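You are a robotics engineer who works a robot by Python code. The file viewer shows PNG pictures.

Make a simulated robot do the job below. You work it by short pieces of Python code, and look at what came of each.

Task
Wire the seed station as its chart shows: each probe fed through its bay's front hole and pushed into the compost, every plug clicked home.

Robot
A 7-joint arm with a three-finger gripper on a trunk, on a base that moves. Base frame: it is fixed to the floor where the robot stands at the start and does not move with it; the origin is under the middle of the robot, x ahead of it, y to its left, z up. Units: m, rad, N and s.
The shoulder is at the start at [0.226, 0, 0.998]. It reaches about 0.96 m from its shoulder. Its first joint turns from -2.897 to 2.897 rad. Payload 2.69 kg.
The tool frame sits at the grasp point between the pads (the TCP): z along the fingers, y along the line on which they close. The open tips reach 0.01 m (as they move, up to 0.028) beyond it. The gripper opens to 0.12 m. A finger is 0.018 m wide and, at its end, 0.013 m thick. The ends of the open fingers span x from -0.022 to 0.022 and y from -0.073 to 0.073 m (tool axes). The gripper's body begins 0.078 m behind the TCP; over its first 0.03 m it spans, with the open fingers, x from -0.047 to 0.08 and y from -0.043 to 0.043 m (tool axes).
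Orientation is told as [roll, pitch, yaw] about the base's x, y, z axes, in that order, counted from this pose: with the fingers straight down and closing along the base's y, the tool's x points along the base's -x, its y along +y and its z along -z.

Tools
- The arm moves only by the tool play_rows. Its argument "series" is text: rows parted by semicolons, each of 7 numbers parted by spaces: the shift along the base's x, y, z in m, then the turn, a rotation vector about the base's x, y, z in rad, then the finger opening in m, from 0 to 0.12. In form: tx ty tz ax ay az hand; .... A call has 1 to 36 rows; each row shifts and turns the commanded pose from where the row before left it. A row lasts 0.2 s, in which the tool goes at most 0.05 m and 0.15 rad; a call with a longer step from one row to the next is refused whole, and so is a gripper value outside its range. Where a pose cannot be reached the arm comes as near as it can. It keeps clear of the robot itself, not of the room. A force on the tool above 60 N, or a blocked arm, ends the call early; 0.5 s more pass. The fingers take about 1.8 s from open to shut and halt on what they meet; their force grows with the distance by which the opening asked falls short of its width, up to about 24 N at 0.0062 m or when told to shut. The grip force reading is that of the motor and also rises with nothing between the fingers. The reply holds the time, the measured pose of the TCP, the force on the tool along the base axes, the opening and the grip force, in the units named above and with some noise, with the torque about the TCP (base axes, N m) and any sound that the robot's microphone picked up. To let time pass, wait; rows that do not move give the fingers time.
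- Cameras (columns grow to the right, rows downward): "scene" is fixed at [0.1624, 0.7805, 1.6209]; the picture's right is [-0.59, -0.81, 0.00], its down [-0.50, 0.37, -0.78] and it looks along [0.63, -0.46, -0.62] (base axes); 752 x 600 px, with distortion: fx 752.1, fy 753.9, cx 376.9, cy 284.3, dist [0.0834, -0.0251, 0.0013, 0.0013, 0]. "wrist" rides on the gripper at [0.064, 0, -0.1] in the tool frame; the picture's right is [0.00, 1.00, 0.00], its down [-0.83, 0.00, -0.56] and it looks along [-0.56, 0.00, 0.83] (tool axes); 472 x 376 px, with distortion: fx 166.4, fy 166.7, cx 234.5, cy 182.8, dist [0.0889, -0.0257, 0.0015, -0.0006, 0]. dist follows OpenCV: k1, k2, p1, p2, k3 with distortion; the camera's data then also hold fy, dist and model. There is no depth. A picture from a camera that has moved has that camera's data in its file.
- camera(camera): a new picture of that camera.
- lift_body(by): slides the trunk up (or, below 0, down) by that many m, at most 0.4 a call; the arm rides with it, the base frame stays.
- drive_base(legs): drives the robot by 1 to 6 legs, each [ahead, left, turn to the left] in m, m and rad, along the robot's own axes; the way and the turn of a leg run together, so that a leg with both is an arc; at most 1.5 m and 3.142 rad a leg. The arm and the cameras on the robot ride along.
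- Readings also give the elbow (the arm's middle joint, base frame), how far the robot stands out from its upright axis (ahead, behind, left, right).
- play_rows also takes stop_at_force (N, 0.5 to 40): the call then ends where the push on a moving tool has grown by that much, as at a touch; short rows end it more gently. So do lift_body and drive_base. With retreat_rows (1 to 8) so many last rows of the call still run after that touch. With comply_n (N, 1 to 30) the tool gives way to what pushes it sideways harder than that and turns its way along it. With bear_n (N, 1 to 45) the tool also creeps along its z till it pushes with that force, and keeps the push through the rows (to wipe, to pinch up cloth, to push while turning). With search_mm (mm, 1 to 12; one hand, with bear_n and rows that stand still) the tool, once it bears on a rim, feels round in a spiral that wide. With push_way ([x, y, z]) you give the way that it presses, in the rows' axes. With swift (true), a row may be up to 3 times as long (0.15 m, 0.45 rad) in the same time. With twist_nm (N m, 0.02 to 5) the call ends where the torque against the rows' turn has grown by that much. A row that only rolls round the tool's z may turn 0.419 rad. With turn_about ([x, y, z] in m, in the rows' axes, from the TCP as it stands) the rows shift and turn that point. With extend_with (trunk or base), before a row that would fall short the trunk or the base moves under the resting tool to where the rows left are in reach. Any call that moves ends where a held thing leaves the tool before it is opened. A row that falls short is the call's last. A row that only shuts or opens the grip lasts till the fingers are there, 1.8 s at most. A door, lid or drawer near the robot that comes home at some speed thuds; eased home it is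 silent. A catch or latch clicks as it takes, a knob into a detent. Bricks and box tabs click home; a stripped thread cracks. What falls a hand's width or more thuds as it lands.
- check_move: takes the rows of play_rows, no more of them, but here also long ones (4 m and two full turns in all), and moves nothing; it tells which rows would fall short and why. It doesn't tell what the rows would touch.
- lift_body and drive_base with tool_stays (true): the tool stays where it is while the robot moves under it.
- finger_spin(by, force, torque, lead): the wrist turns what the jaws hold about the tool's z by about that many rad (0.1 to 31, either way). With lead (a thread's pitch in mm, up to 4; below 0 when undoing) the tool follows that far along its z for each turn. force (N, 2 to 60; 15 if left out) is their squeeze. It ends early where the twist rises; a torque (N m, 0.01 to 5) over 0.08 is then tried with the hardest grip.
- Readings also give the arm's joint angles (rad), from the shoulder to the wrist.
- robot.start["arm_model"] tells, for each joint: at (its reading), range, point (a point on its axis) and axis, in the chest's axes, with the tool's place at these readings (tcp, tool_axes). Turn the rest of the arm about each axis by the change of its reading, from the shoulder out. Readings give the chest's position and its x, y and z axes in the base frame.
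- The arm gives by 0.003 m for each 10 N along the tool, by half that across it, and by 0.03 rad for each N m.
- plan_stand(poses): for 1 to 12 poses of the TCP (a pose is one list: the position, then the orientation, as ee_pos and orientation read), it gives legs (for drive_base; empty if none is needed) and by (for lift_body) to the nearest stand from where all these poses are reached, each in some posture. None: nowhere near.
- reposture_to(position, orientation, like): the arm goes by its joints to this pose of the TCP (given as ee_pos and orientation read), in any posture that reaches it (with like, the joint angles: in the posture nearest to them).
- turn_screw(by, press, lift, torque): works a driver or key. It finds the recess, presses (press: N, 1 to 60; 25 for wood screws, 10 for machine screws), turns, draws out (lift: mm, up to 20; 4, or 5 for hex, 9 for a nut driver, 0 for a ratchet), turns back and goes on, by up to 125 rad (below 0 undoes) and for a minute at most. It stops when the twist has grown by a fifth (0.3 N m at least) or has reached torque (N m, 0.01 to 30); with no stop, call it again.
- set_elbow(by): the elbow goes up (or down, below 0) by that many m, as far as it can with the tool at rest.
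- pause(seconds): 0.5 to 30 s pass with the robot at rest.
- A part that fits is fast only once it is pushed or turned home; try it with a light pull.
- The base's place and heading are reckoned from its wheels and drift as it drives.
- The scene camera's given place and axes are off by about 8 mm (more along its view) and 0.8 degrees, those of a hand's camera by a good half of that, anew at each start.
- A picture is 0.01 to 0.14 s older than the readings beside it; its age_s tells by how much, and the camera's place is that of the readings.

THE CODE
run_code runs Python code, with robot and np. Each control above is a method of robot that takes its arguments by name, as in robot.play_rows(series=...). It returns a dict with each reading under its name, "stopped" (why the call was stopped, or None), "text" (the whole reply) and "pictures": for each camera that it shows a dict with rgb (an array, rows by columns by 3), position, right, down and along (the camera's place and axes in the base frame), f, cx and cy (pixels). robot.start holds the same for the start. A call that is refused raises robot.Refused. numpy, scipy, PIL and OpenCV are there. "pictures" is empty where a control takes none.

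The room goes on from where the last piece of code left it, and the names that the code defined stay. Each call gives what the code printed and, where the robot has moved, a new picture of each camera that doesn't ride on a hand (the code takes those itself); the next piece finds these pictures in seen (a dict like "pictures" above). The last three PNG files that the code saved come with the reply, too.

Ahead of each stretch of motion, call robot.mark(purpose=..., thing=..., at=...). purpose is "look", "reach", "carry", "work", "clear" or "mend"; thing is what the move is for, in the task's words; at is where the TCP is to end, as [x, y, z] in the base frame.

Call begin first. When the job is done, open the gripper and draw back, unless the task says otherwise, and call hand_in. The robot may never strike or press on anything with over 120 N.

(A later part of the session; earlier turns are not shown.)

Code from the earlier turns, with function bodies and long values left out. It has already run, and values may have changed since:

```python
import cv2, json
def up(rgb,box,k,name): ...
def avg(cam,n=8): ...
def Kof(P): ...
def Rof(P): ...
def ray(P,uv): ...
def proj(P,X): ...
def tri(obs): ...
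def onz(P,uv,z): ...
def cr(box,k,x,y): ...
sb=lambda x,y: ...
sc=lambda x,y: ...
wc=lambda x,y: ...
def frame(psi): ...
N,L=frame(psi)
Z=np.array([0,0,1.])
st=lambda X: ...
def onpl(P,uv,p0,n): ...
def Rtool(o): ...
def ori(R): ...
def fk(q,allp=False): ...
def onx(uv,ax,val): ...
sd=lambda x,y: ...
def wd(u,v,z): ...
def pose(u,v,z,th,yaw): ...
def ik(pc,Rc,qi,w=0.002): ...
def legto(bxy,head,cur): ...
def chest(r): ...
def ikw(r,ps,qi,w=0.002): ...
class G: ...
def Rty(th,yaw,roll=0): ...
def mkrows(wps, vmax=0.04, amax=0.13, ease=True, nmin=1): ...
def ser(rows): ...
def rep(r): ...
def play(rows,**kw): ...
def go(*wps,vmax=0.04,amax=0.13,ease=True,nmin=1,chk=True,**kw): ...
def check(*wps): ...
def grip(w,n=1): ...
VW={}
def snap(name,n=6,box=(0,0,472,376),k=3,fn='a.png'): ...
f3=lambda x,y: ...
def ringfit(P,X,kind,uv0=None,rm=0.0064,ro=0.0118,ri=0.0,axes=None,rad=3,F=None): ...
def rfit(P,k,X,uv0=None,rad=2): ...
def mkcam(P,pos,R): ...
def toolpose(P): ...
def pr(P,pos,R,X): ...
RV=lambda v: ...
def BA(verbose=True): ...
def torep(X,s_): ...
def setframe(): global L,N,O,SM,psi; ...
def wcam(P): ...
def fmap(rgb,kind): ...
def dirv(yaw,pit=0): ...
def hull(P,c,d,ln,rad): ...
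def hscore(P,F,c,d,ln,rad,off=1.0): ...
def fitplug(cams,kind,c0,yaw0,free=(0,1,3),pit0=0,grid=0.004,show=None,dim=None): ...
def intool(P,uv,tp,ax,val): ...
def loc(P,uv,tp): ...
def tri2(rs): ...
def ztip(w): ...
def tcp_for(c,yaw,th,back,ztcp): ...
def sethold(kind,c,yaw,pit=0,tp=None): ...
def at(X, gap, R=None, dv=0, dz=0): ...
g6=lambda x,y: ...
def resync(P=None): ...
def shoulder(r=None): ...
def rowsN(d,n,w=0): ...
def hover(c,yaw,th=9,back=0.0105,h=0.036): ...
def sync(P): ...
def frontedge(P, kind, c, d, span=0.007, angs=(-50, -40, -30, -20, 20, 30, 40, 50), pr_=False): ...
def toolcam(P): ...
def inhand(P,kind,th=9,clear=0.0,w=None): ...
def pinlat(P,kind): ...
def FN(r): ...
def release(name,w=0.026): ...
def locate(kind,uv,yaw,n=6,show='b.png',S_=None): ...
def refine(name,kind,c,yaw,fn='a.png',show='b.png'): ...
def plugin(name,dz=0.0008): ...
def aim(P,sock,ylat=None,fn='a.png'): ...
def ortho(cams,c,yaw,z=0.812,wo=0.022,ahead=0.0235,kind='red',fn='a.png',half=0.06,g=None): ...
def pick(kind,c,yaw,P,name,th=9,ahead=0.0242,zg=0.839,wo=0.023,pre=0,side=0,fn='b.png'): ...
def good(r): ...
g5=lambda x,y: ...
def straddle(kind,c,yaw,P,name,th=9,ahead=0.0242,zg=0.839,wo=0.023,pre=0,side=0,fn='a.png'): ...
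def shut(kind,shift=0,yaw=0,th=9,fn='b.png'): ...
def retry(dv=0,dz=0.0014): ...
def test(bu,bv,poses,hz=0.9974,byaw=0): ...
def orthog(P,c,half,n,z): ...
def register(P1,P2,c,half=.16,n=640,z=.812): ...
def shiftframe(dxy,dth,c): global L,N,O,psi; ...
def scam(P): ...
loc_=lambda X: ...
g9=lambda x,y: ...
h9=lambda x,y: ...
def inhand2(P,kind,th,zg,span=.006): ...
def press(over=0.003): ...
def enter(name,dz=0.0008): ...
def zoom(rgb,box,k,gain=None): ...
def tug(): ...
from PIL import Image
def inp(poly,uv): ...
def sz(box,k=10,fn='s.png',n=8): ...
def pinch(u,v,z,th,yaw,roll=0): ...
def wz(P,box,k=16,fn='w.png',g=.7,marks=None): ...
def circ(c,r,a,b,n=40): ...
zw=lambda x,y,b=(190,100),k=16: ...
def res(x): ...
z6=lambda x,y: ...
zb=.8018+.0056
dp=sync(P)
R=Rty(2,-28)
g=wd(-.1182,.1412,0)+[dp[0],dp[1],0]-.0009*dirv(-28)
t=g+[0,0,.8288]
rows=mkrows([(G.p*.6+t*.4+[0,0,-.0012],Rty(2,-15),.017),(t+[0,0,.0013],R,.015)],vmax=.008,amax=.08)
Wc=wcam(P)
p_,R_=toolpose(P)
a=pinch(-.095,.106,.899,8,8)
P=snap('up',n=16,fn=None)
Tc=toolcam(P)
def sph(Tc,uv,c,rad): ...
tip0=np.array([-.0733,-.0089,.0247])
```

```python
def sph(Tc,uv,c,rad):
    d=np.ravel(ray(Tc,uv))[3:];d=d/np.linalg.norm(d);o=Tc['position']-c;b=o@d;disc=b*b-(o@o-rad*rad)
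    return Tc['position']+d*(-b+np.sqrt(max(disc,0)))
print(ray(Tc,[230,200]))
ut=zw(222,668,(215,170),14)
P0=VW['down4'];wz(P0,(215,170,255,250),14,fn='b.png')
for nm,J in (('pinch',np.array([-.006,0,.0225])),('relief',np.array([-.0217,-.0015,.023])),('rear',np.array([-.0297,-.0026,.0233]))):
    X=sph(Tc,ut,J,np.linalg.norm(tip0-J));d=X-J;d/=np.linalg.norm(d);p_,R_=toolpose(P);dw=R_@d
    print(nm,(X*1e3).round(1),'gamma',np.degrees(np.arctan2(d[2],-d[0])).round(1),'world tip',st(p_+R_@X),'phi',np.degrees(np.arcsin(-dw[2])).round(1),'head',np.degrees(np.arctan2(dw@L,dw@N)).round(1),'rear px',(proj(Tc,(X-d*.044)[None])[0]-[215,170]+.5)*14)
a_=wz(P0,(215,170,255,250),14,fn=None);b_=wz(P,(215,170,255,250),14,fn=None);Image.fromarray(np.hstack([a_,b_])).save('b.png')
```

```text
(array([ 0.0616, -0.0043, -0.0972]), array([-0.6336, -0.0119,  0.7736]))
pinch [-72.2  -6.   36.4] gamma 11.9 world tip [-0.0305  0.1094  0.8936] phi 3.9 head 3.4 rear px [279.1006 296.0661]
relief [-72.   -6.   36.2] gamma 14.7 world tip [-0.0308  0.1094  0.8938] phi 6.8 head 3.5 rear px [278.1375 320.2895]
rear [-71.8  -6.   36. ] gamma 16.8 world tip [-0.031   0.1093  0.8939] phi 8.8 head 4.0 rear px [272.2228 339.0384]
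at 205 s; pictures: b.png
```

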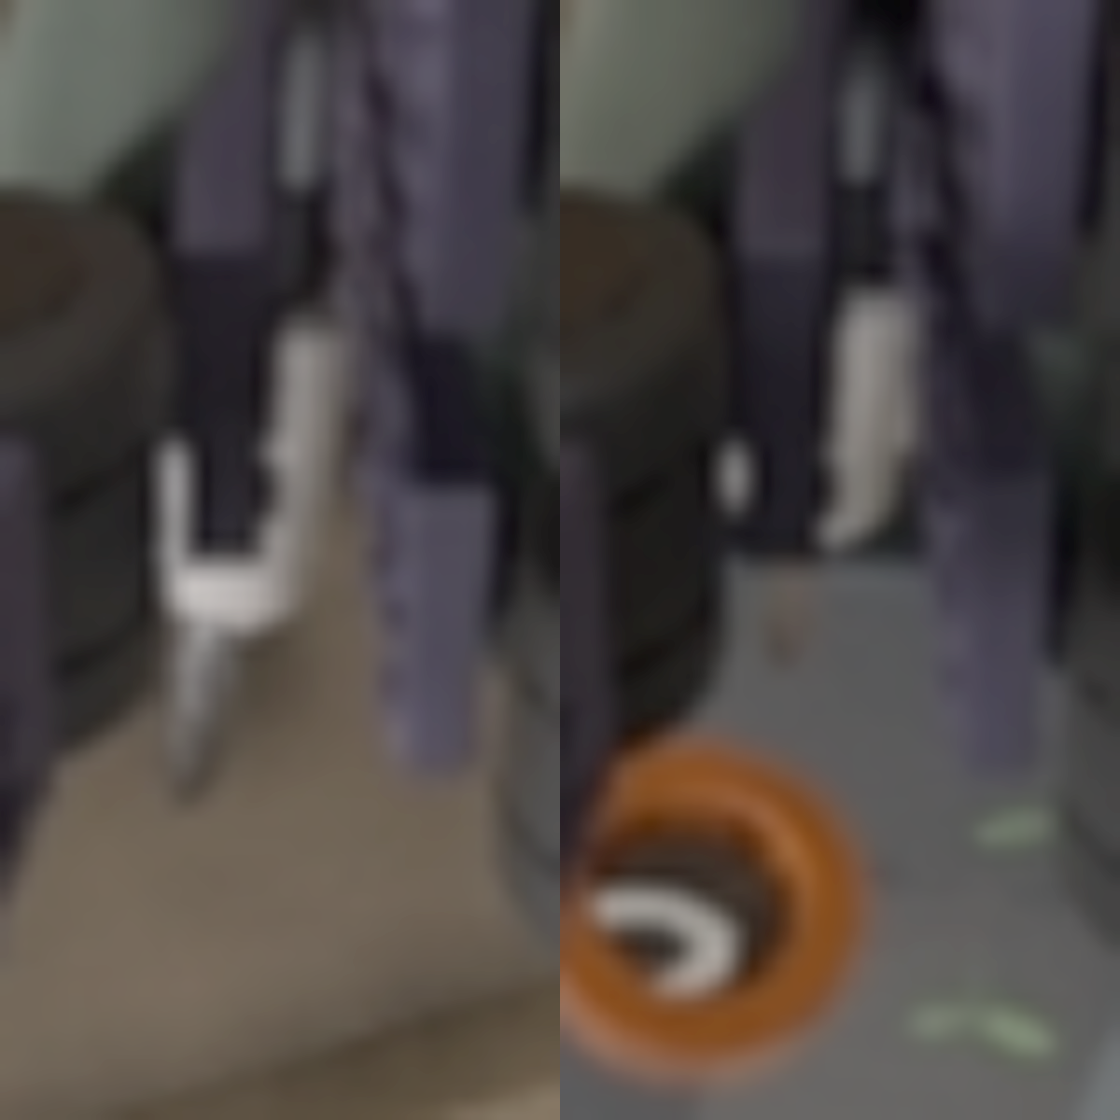

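```python
def orangefit(Wc,c,show=None,Rr=.01175):
    # fit the centre of the orange ring (v,z) on the plane u=c[0]
    rgb=Wc['rgb'].astype(float);o=np.clip((rgb[...,0]-rgb[...,2])/(rgb.sum(2)+30)-.12,0,.2).astype(np.float32)
    best=None
    def sc(v,z):
        X=circ(wd(c[0],v,z),Rr,L,Z,60);uv=proj(Wc,X).astype(np.float32);a=cv2.remap(o,uv[None,:,0],uv[None,:,1],cv2.INTER_LINEAR).mean()
        for rr in (Rr-.0022,Rr+.0022):
            uv=proj(Wc,circ(wd(c[0],v,z),rr,L,Z,60)).astype(np.float32);a+=cv2.remap(o,uv[None,:,0],uv[None,:,1],cv2.INTER_LINEAR).mean()
        return a
    v,z=c[1],c[2]
    for s_,n in ((.001,6),(.00025,4)):
        g=[(sc(v+i*s_,z+j*s_),v+i*s_,z+j*s_) for i in range(-n,n+1) for j in range(-n,n+1)];b,v,z=max(g)
    return np.array([c[0],v,z])
Wc=wcam(P);H=orangefit(Wc,[.001,.106,.8965]);print('hole',H)
J=np.array([-.0217,-.0015,.023]);tipT=sph(Tc,ut,J,np.linalg.norm(tip0-J))
R=Rty(9,5);dT=(tipT-J)/np.linalg.norm(tipT-J);dw=R@dT
mid=J+dT*.02
t=wd(*H)+dw*.036-dw*.03-R@tipT+[0,0,.0003]
print(st(t),'tip',st(t+R@tipT),'sh',st(t+R@(tipT-.02*dT)))
robot.mark(purpose='work',thing='celery probe',at=list(t))
r=go((t-dw*.02,R,0),(t,R,0),vmax=.012)
P=snap('in1',n=12,fn=None);Wc=wcam(P);H=orangefit(Wc,H);print('hole',H)
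p_,R_=toolpose(P);print('tip',st(p_+R_@tipT))
wz(P,(210,170,260,240),16,marks=[proj(Wc,circ(wd(*H),.0085,L,Z)),proj(Wc,circ(wd(*H),.015,L,Z)),proj(toolcam(P),np.array([J,tipT]))])
```

```text
hole [0.001  0.1065 0.895 ]
[-0.07    0.1058  0.9192] tip [0.007  0.1065 0.8947] sh [-0.0129  0.1065  0.8967]
t 206.9 st [-0.0696  0.1078  0.9201] err [-0.   2.   0.9] rerr [-0.2  0.1  0.4] F [-0.7 -0.3 -0.4] w 0.0027 18.4 elb [-0.32 -0.17  1.07] q [ 0.91  1.74 -1.31  1.78  1.67 -1.69  0.89] stop: None
   >> joints allow a turn about the tool's z of: [2.094, -3.84]
hole [0.001  0.1052 0.897 ]
tip [0.0068 0.1079 0.8954]
at 207 s; pictures: scene, w.png
```

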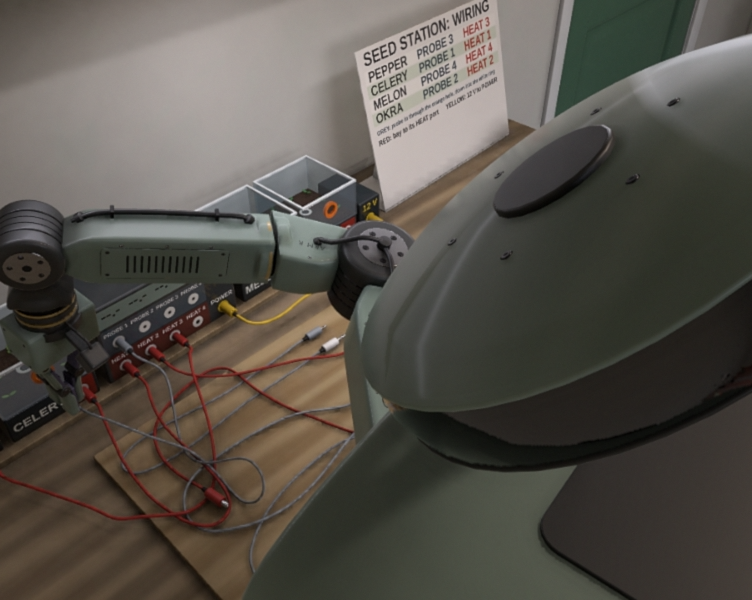

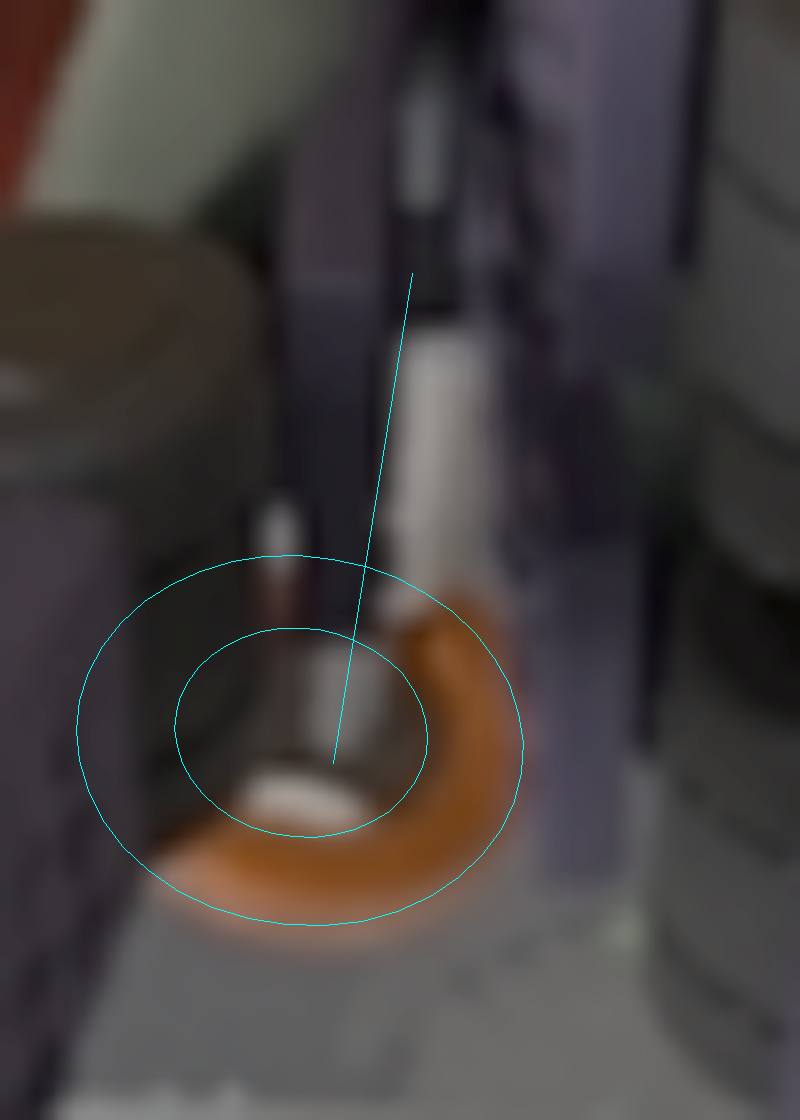

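```python
t1=G.p-.0018*L+dw*.004-[0,0,.0003];t2=t1+dw*.019
robot.mark(purpose='work',thing='celery probe',at=list(t2))
r=go((t1,None,0),(t2,None,0),vmax=.005)
P=snap('in2',n=12,fn=None);Wc=wcam(P)
p_,R_=toolpose(P);print('tip',st(p_+R_@tipT))
wz(P,(205,165,265,240),14,marks=[proj(Wc,circ(wd(.001,.106,.896),.0085,L,Z)),proj(Wc,circ(wd(.001,.106,.896),.015,L,Z)),proj(toolcam(P),np.array([J,tipT]))])
```

```text
t 208.7 st [-0.0507  0.1069  0.9176] err [-4.1  2.1  1. ] rerr [-0.3  0.6  0.5] F [-10.5   1.4   3.5] w 0.0027 18.7 elb [-0.31 -0.16  1.07] q [ 0.88  1.74 -1.34  1.7   1.67 -1.68  0.84] stop: None
   >> joints allow a turn about the tool's z of: [2.269, -3.84]
tip [0.0257 0.1078 0.8926]
at 209 s; pictures: scene, w.png
```

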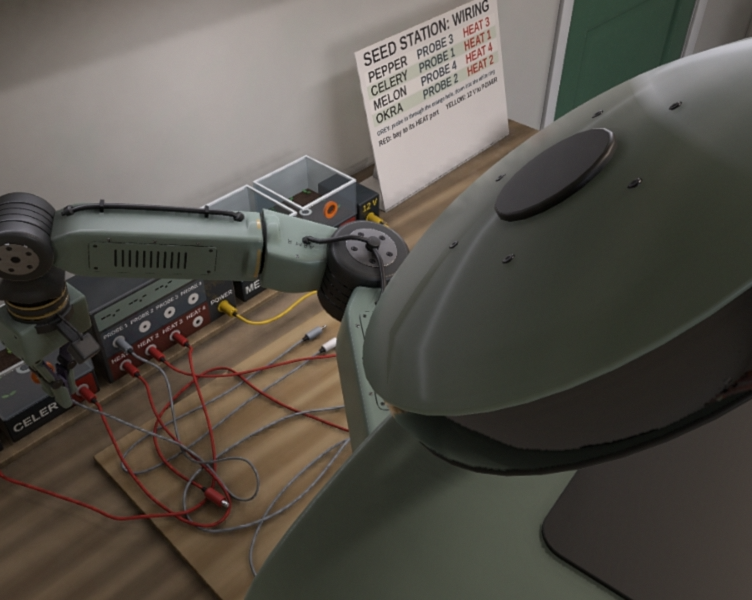

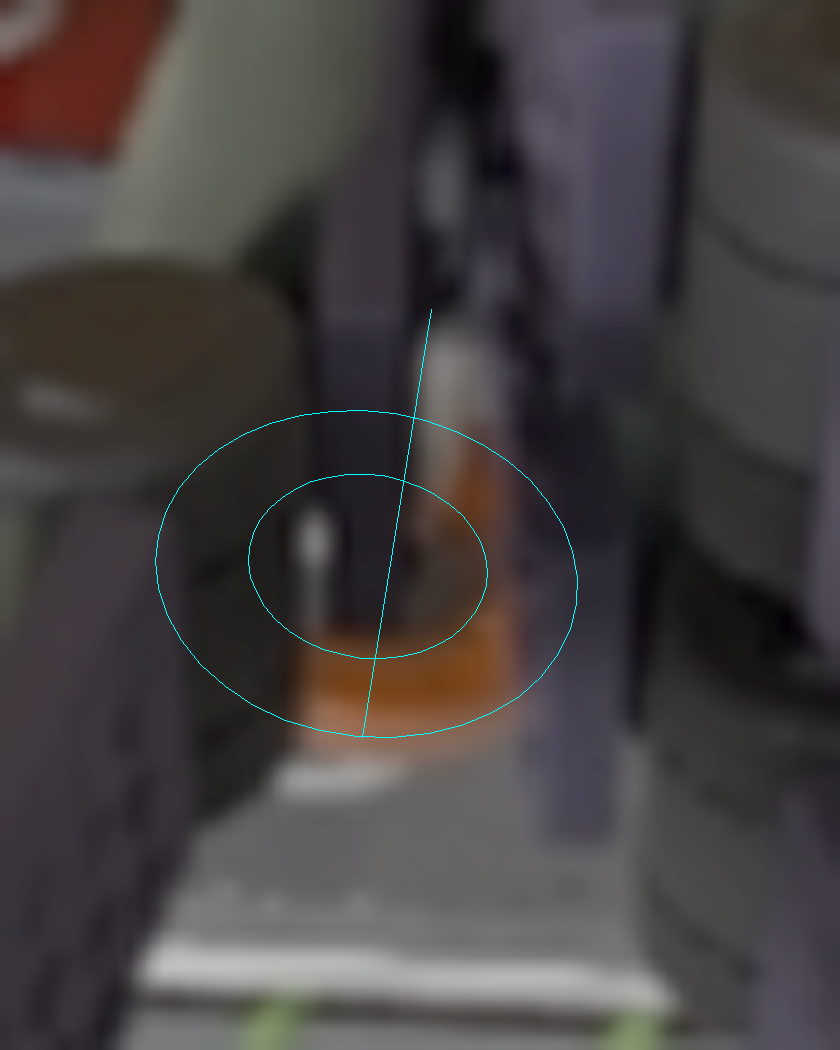

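```python
t=G.p-dw*.017
robot.mark(purpose='mend',thing='celery probe',at=list(t))
r=go((t,None,0),vmax=.008)
P=snap('in3',n=12,fn=None);Wc=wcam(P)
p_,R_=toolpose(P);print('tip',st(p_+R_@tipT))
wz(P,(205,165,265,240),14,marks=[proj(Wc,circ(wd(.001,.106,.896),.0085,L,Z)),proj(Wc,circ(wd(.001,.106,.896),.015,L,Z)),proj(toolcam(P),np.array([J,tipT]))])
S_=sz((10,340,110,430),10)
```

```text
t 209.8 st [-0.0641  0.1047  0.9197] err [-0.2  0.6  1.4] rerr [-0.2  0.1  0.4] F [0.2 1.1 0. ] w 0.0027 18.2 elb [-0.32 -0.17  1.07] q [ 0.91  1.74 -1.32  1.76  1.67 -1.68  0.88] stop: None
   >> joints allow a turn about the tool's z of: [2.094, -3.84]
tip [0.0124 0.1051 0.8948]
at 210 s; pictures: scene, w.png, s.png
```

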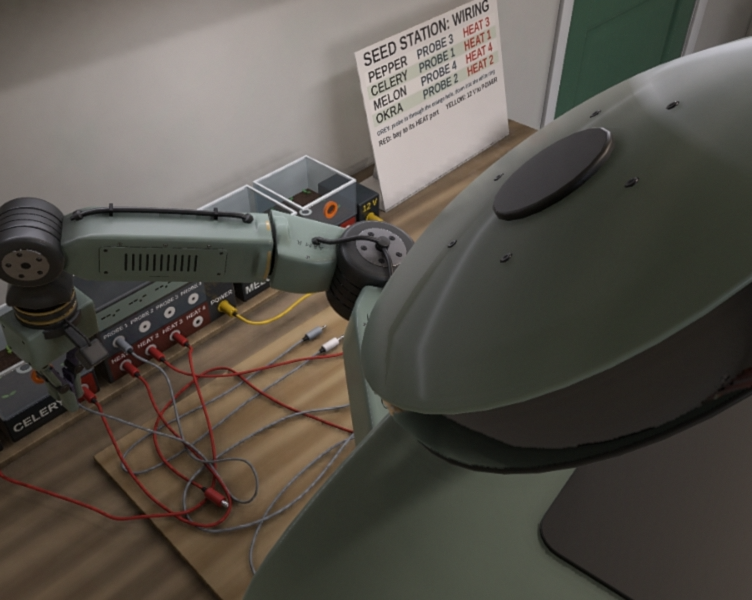

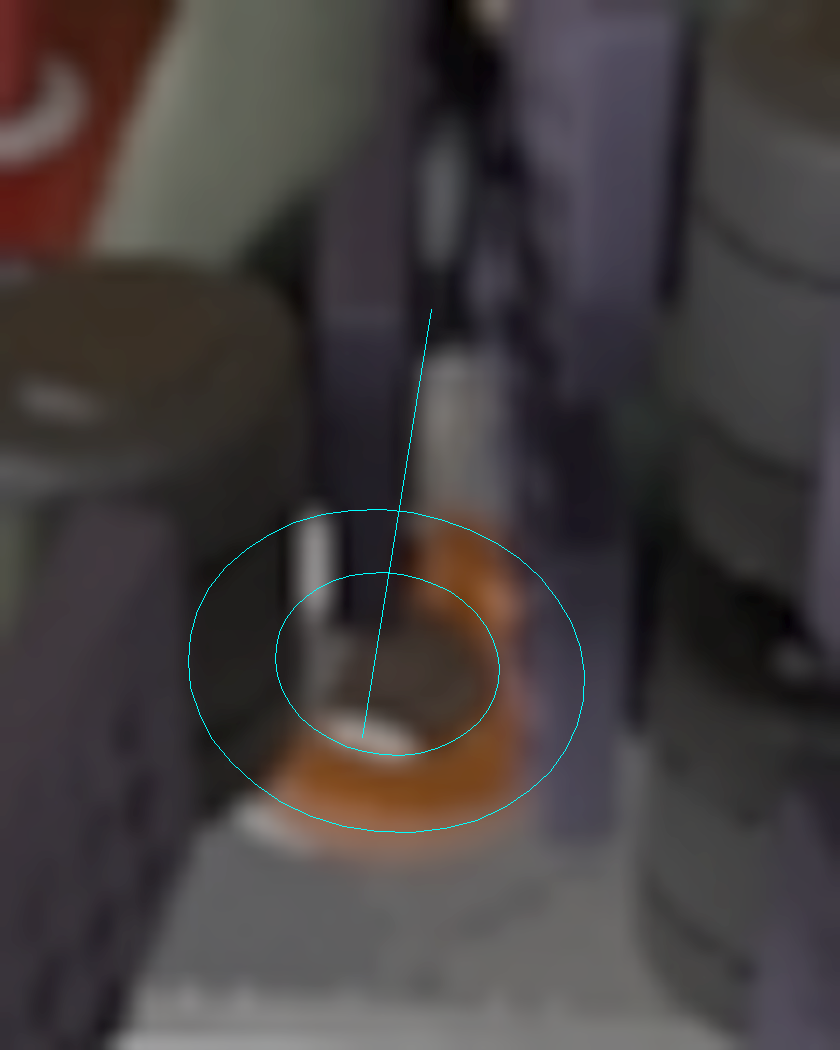

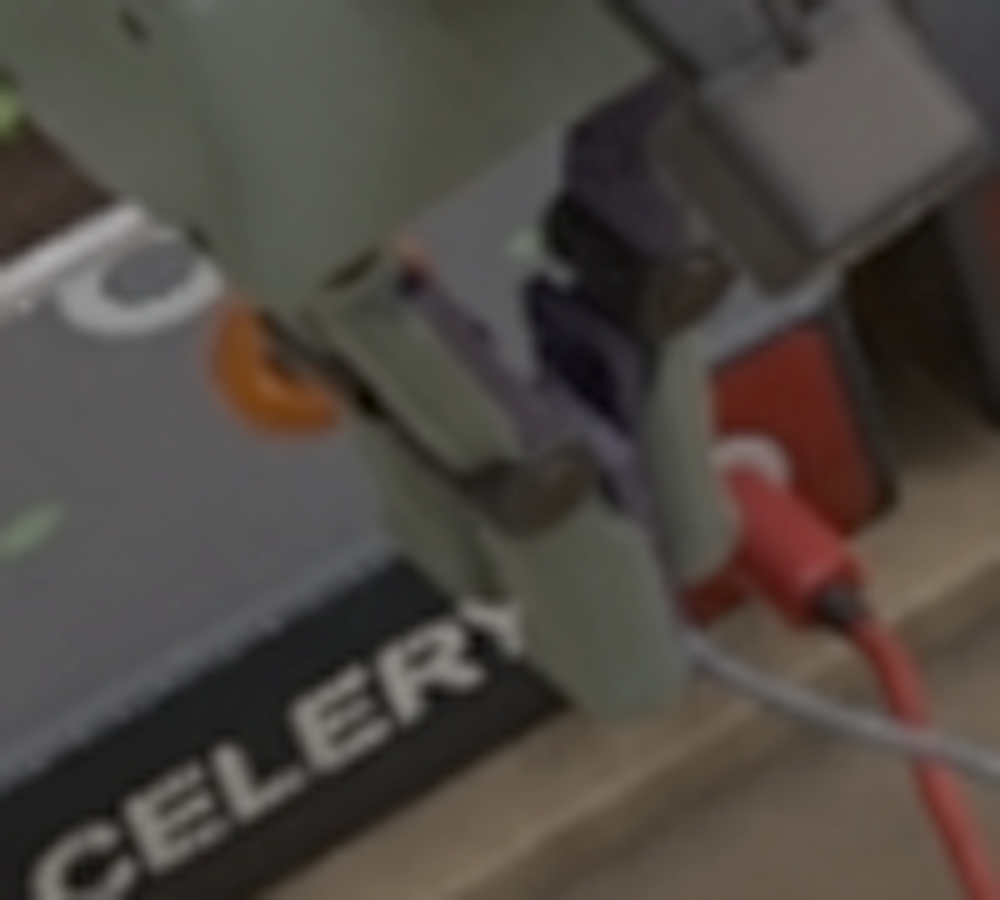

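```python
def rt(Tc,uv): o,d=ray(Tc,uv);return np.array(o),np.array(d)
z14=lambda x,y:zw(x,y,(215,170),14)
T0=toolcam(VW['down4']);p0_,R0_=toolpose(VW['down4']);print('tcp z',p0_[2],'tilt',np.degrees(np.arccos(-R0_[2,2])))
W0=wcam(VW['down4'])
for zbn in (.8018,.8003,.799):
    out=[]
    for n_,q,h in (('relief',z14(300,190),.008),('rear',z14(290,325),.0115),('sh',z14(225,632),.0115),('tip',z14(187,803),.0058)):
        X=R0_.T@(onz(W0,q,zbn+h)-p0_);out.append((X*1e3).round(1))
    print(zbn,*out)
Tu=toolcam(VW['up'])
for zJ in (.0215,.023,.0245):
    o,d=rt(Tu,z14(302,183));Jt=o+d*(zJ-.0022-o[2])/d[2]+[0,0,.0022]
    for g in (10,15,20,25):
        dd=np.array([-np.cos(np.radians(g)),-.085,np.sin(np.radians(g))]);up_=np.array([-np.sin(np.radians(g)),0,-np.cos(np.radians(g))])
        q=proj(Tu,np.array([Jt+dd*.009+up_*.00575,Jt+dd*.035+up_*.00575,Jt+dd*.059]))
        print(zJ,(Jt*1e3).round(1),g,((q[:,1]-170+.5)*14).round(0),'obs 288 548 668')
```

```text
tcp z 0.82984346382151 tilt 1.722480434033437
0.8018 [-16.4  -1.1  20.5] [-24.1  -1.6  17.3] [-50.5  -5.6  18.1] [-74.2  -8.5  24.5]
0.8003 [-17.4  -1.   22.1] [-25.3  -1.6  18.8] [-52.   -5.6  19.6] [-75.9  -8.6  26.1]
0.799 [-18.3  -1.   23.4] [-26.3  -1.5  20.1] [-53.3  -5.6  21. ] [-77.4  -8.6  27.4]
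0.0215 [-15.   -1.   21.5] 10 [334. 592. 721.] obs 288 548 668
0.0215 [-15.   -1.   21.5] 15 [330. 560. 663.] obs 288 548 668
0.0215 [-15.   -1.   21.5] 20 [324. 525. 605.] obs 288 548 668
0.0215 [-15.   -1.   21.5] 25 [317. 490. 546.] obs 288 548 668
0.023 [-16.  -1.  23.] 10 [332. 588. 716.] obs 288 548 668
0.023 [-16.  -1.  23.] 15 [328. 556. 659.] obs 288 548 668
0.023 [-16.  -1.  23.] 20 [322. 522. 601.] obs 288 548 668
0.023 [-16.  -1.  23.] 25 [316. 486. 543.] obs 288 548 668
0.0245 [-17.   -0.9  24.5] 10 [330. 583. 710.] obs 288 548 668
0.0245 [-17.   -0.9  24.5] 15 [326. 551. 654.] obs 288 548 668
0.0245 [-17.   -0.9  24.5] 20 [321. 518. 597.] obs 288 548 668
0.0245 [-17.   -0.9  24.5] 25 [314. 483. 539.] obs 288 548 668
at 210 s; pictures: none, as the robot has not moved
```

```python
J=np.array([-.016,-.001,.023]);g_=np.radians(16);dT=np.array([-np.cos(g_),-.145,np.sin(g_)]);dT/=np.linalg.norm(dT)
R=Rty(11,8);dw=R@dT;print('dir',dw@N,dw@L,dw[2])
Hc=np.array([.002,.106,.897])
sh=wd(*Hc)-dw*.011
t=sh-R@(J+dT*.035)-(np.array(G.r['ee_pos'])-G.p)*np.array([1,1,1])*.7
print(st(t),st(G.p))
robot.mark(purpose='work',thing='celery probe',at=list(t))
r=go((t,R,0),vmax=.005,amax=.05)
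P=snap('in4',n=12,fn=None);Wc=wcam(P)
p_,R_=toolpose(P);print('sh',st(p_+R_@(J+dT*.035)))
def feedview(P,Hc,J,dT,fn='w.png'):
    Wc=wcam(P);Tc=toolcam(P);y_=np.array([0,1,0]);u_=np.cross(dT,y_);u_/=np.linalg.norm(u_);y_=np.cross(u_,dT)
    wz(P,(205,165,265,240),14,fn=fn,marks=[proj(Wc,circ(wd(*Hc),.01175,L,Z)),proj(Tc,np.array([J,J+dT*.059])),proj(Tc,circ(J+dT*.035,.00575,y_,u_))])
feedview(P,Hc,J,dT)
```

```text
dir 0.9962611822495937 -0.00489418221203115 -0.08625371715536335
[-0.0638  0.104   0.9195] [-0.064   0.104   0.9183]
t 210.7 st [-0.0638  0.1048  0.9197] err [-0.2  0.8  0.2] rerr [0.1 0.5 0.6] F [0.4 0.3 0.6] w 0.0027 18.8 elb [-0.33 -0.17  1.06] q [ 0.92  1.73 -1.31  1.79  1.65 -1.66  0.83] stop: None
   >> joints allow a turn about the tool's z of: [2.269, -3.84]
sh [-0.0092  0.1069  0.8978]
at 211 s; pictures: scene, w.png
```

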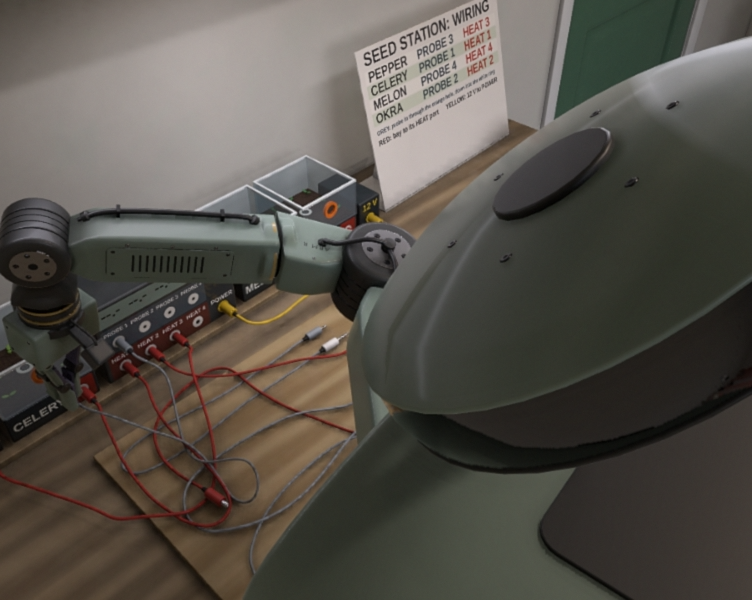

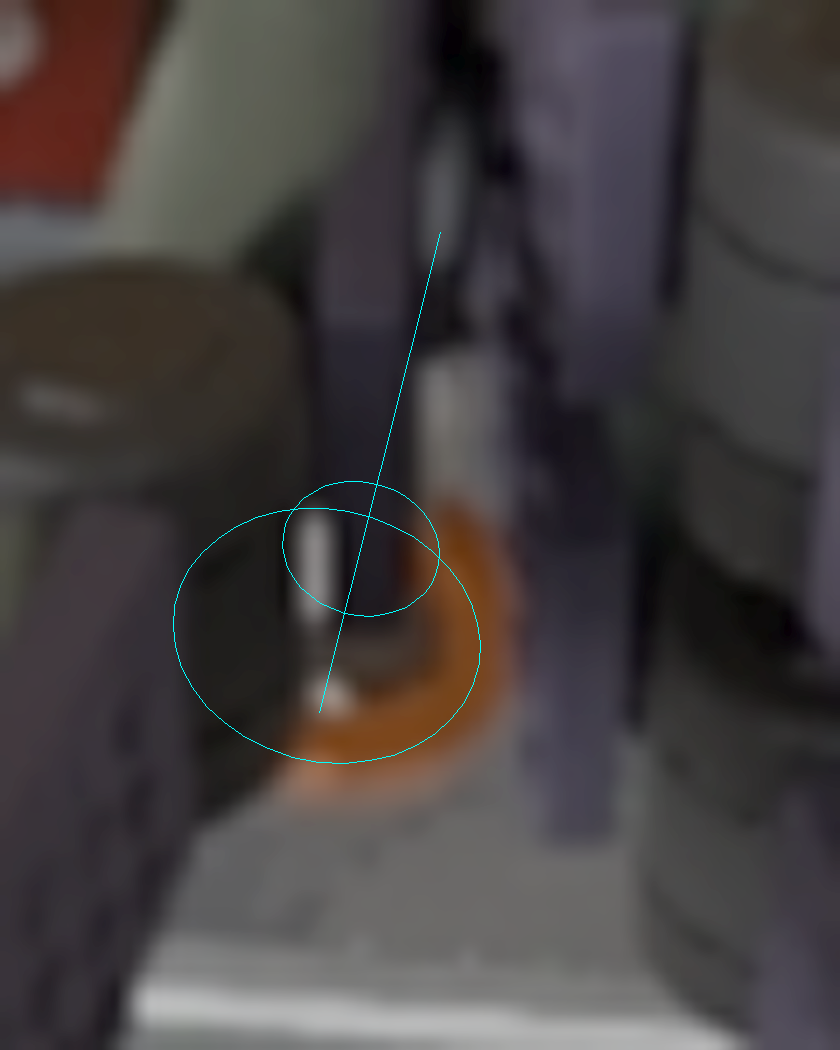

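```python
robot.mark(purpose='work',thing='celery probe',at=list(G.p+dw*.03))
rows=[list(.0012*L+[0,0,.0007]+dw*.002)+[0,0,0,0]]+[list(dw*.003)+[0,0,0,0]]*5
r=play(rows,stop_at_force=2.5)
P=snap('in5',n=12,fn=None)
p_,R_=toolpose(P);print('sh',st(p_+R_@(J+dT*.035)))
feedview(P,Hc,J,dT)
```

```text
t 212.3 st [-0.0471  0.1069  0.9191] err [-0.7  1.7  0.4] rerr [0.1 0.5 0.6] F [-0.2 -0.4  0. ] w 0.0027 18.6 elb [-0.32 -0.17  1.06] q [ 0.89  1.73 -1.32  1.73  1.64 -1.66  0.8 ] stop: None
   >> joints allow a turn about the tool's z of: [2.269, -3.665]
sh [0.0073 0.1083 0.8967]
at 212 s; pictures: scene, w.png
```

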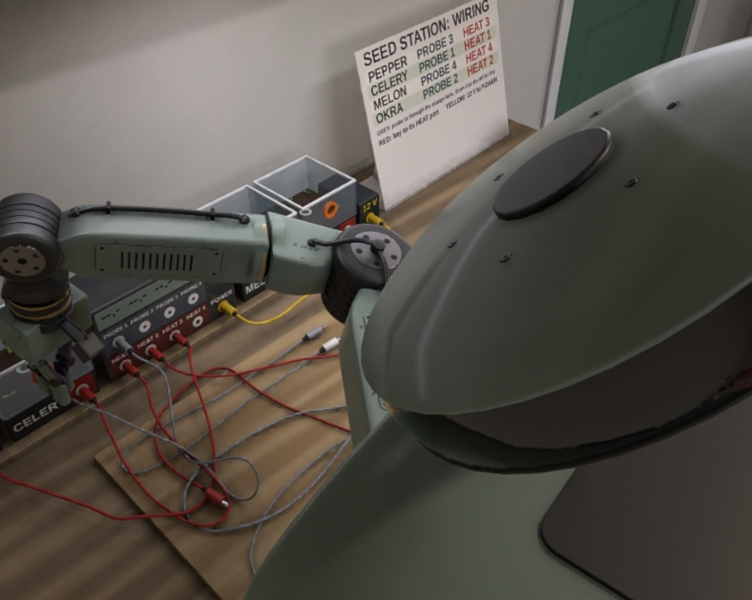

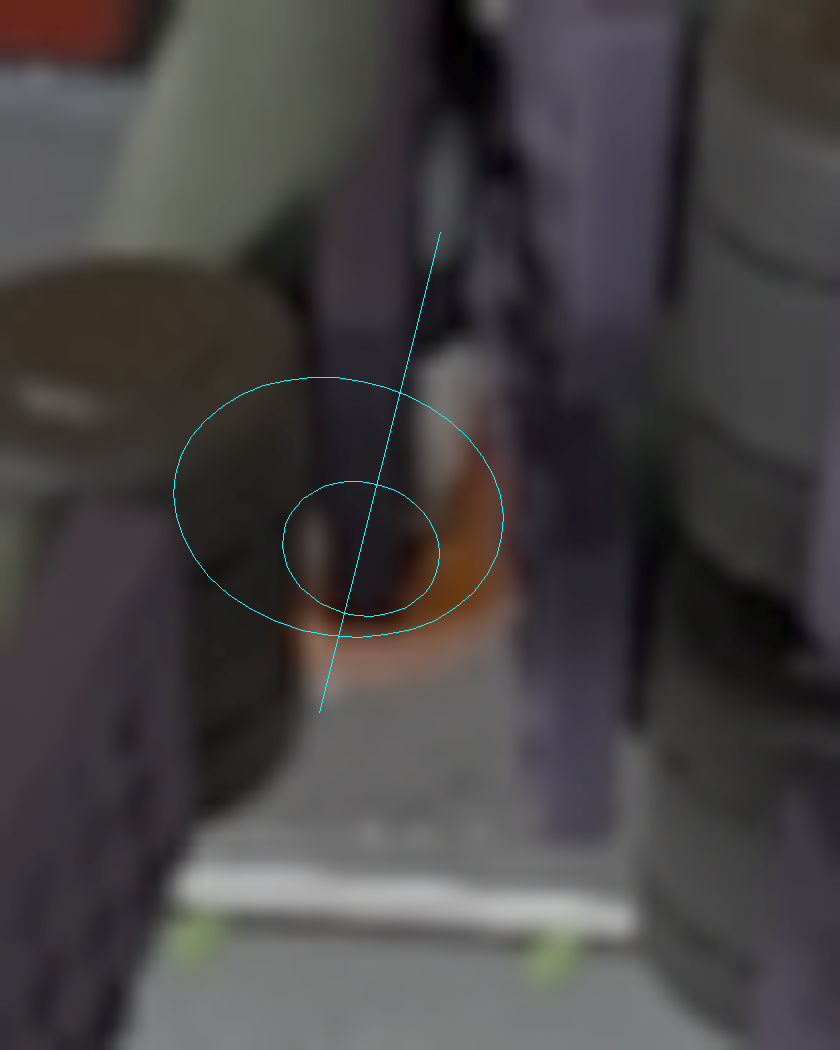

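```python
robot.mark(purpose='work',thing='celery probe',at=list(G.p+dw*.02))
rows=[list(dw*.004-.0003*L)+[0,0,0,0]]*3+[list(dw*.002)+[0,0,0,0]]*5
r=play(rows,stop_at_force=2)
P=snap('in6',n=8,fn=None);p_,R_=toolpose(P);print('J',st(p_+R_@J),'corner',st(p_+R_@[-.022,.003,.0253]))
feedview(P,Hc,J,dT,'b.png')
r=play([[0,0,-.001,0,0,0,0],list(-.0005*N)+[0,0,0,.012],[0,0,0,0,0,0,.016]])
P=snap('in7',n=10,box=(170,110,310,280),k=6,fn='w.png')
S_=sz((0,330,130,450),8)
```

```text
t 214.7 st [-0.0248  0.1048  0.9165] err [0. 0. 0.] rerr [0. 0. 0.] F [-0.6  0.4 -0.1] w 0.0027 18.2 elb [-0.31 -0.16  1.07] q [ 0.86  1.74 -1.34  1.65  1.63 -1.65  0.75] stop: stopped in row 8: the force on the tool changed by as much as was asked; the commanded pose now lies on the row's line, as far along as the tool got
   >> joints allow a turn about the tool's z of: [2.269, -3.665]
   >> stopped in row 8: the force on the tool changed by as much as was asked; the commanded pose now lies on the row's line, as far along as the tool got
J [-0.0055  0.1064  0.8976] corner [0.0002 0.1113 0.8964]
t 215.8 st [-0.0247  0.1042  0.9153] err [ 0.7 -0.5 -0.2] rerr [0. 0. 0.] F [ 0.6  0.1 -0.1] w 0.0166 0.1 elb [-0.31 -0.16  1.07] q [ 0.86  1.73 -1.34  1.65  1.62 -1.65  0.75] stop: None
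   >> joints allow a turn about the tool's z of: [2.269, -3.665]
at 216 s; pictures: scene, b.png, w.png, s.png
```

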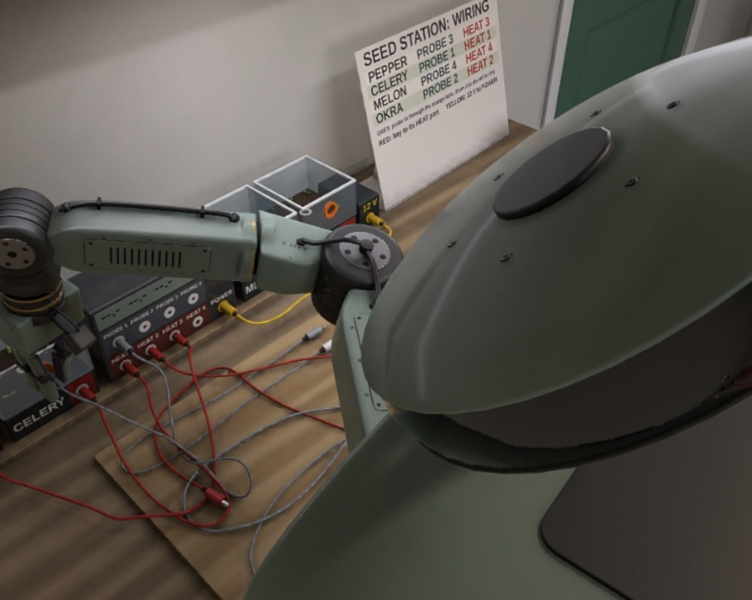

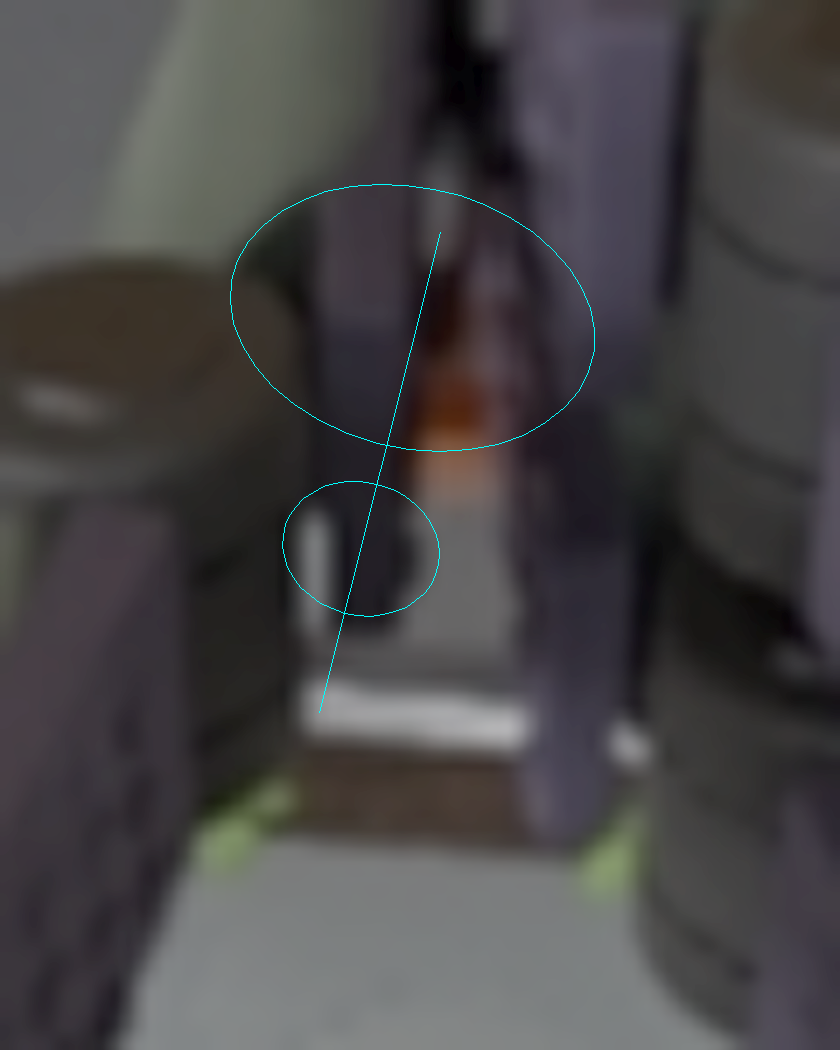

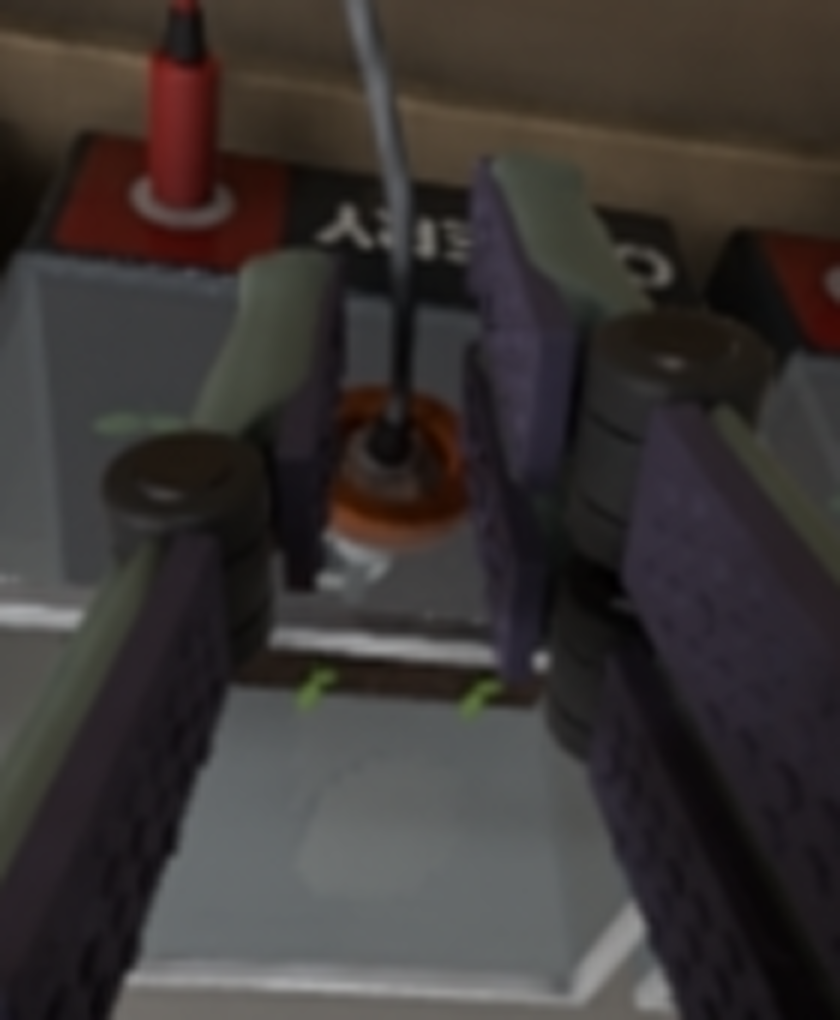

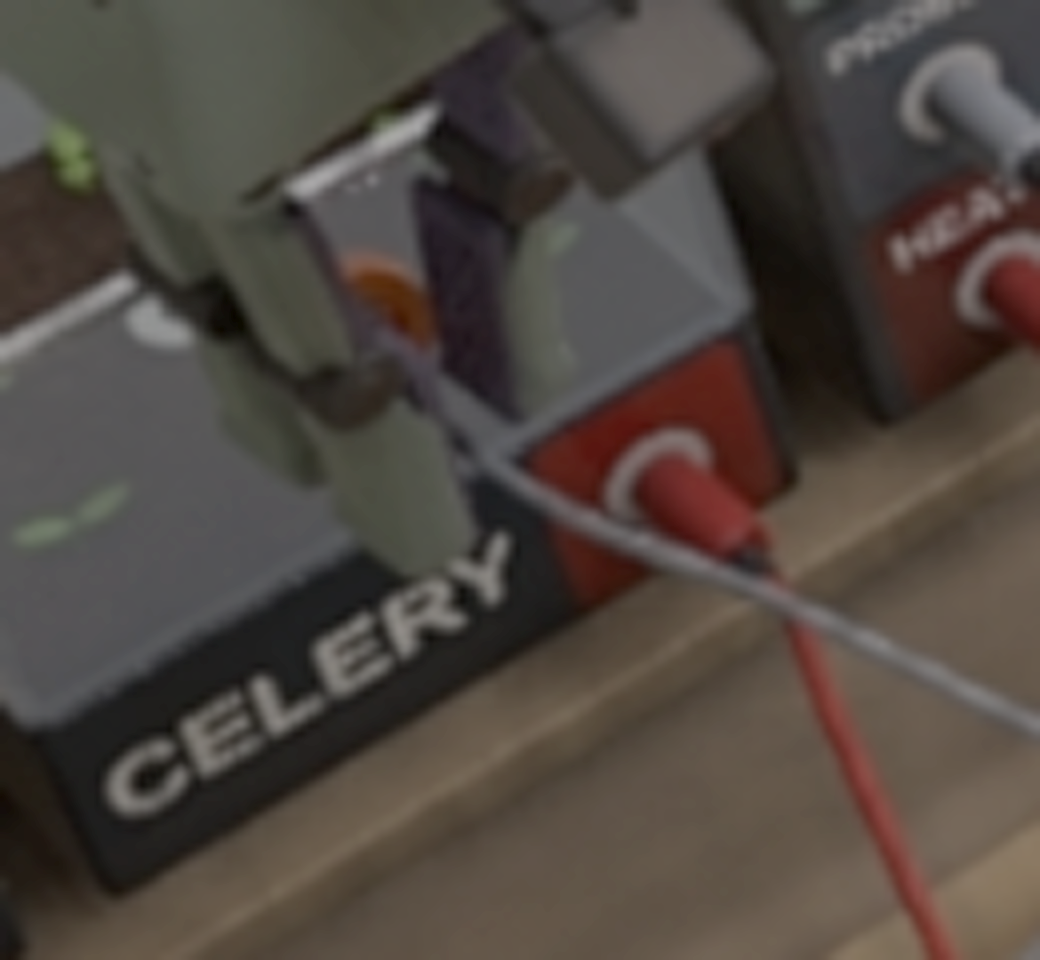

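```python
SC=scam(S_);Wc=wcam(P)
def tricurve(SC,sp,Wc,wp):
    wp=np.array(wp);s=np.r_[0,np.cumsum(np.linalg.norm(np.diff(wp,axis=0),axis=1))];ss=np.linspace(0,s[-1],200);W=np.c_[np.interp(ss,s,wp[:,0]),np.interp(ss,s,wp[:,1])]
    rays=[rt(Wc,w) for w in W];out=[]
    for q in sp:
        o,d=rt(SC,q);best=None
        for o2,d2 in rays:
            A=np.c_[d,-d2];x,*_=np.linalg.lstsq(A,o2-o,rcond=None);a=o+d*x[0];b=o2+d2*x[1];e=np.linalg.norm(a-b)
            if best is None or e<best[0]: best=(e,b)
        out.append(st(best[1]));print(out[-1],round(best[0]*1e3,1))
    return np.array(out)
up(P['rgb'],(190,40,290,200),6,'a.png')
sp=[zw(x,y,(0,330),8) for x,y in ((440,405),(490,460),(545,503),(600,535),(680,565),(750,590))]
wp=[z6(x,y) for x,y in ((392,450),(400,380),(406,280),(401,185),(375,70),(355,0))]
tricurve(SC,sp,Wc,wp)
print('rear px ring',(proj(Wc,wd(*Hc)[None])[0]-[170,110]+.5)*6)
print('scene ring',(proj(SC,wd(*Hc)[None])[0]-[0,330]+.5)*8, 'scene celH',(proj(SC,wd(*SM['celH'])[None])[0]-[0,330]+.5)*8)
```

```text
[-0.0261  0.1032  0.898 ] 0.0
[-0.0352  0.1017  0.8906] 0.0
[-0.0435  0.0988  0.8844] 0.1
[-0.0515  0.0951  0.8798] 0.0
[-0.0547  0.0926  0.8724] 6.4
[-0.0514  0.0929  0.8635] 16.8
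rear px ring [389.5434 470.5262]
scene ring [333.9491 332.9279] scene celH [657.5391 474.9049]
at 216 s; pictures: a.png
```

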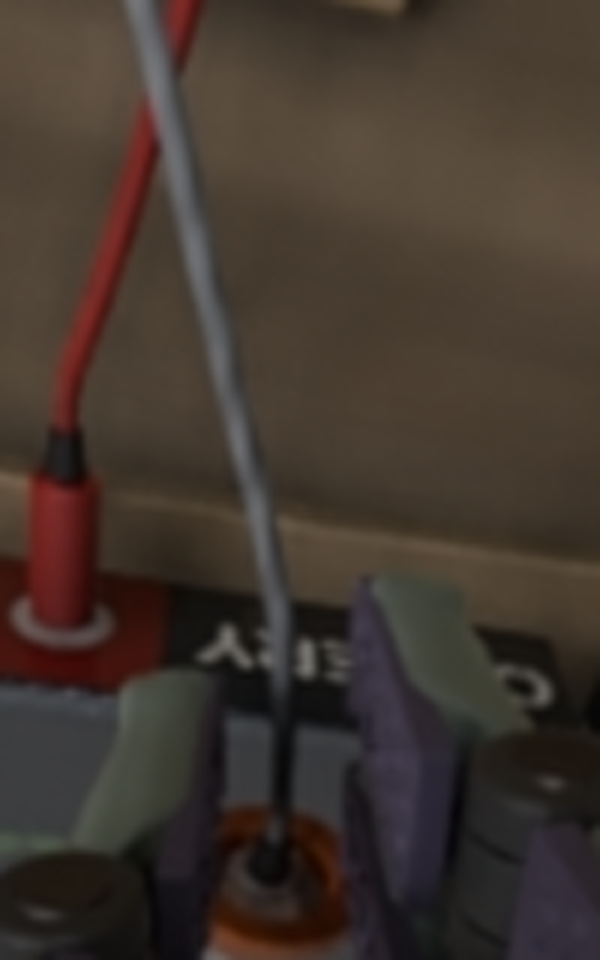

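```python
dp=sync(P);print(dp)
GZ=np.array([0,0,.019])
def gp(u,v,z,th,yaw,w=0,gz=GZ):
    R=Rty(th,yaw);return wd(u,v,z)-R@gz,R,w
a=gp(-.036,.1015,.890,14,14,.018);b=gp(-.050,.096,.8805,17,21,.016)
robot.mark(purpose='reach',thing='celery probe lead',at=list(b[0]))
r=go(a,b,vmax=.01,amax=.08)
P=snap('in8',n=6,box=(170,90,310,260),k=5,fn='a.png')
r=play([[0,0,0,0,0,0,.008],[0,0,0,0,0,0,0]])
P=snap('in9',n=6,box=(170,90,310,260),k=5,fn='b.png')
```

```text
[ 0.0001  0.0003 -0.0002]
t 217.3 st [-0.0571  0.0951  0.899 ] err [-2.1  0.7  0.3] rerr [-0.2 -0.4 -0.4] F [-0.5 -0.1  0.4] w 0.0166 0.1 elb [-0.34 -0.2   1.03] q [ 1.    1.66 -1.31  1.88  1.55 -1.55  0.61] stop: None
   >> joints allow a turn about the tool's z of: [2.443, -3.491]
t 218.5 st [-0.0571  0.0951  0.8989] err [-2.1  0.7  0.2] rerr [-0.2 -0.4 -0.3] F [-1.2  0.   0.5] w 0.0016 24.0 elb [-0.34 -0.2   1.04] q [ 1.    1.66 -1.31  1.88  1.55 -1.55  0.61] stop: None
   >> mean force: [-0.04, -0.21, 0.31]
   >> joints allow a turn about the tool's z of: [2.443, -3.491]
at 219 s; pictures: scene, a.png, b.png
```

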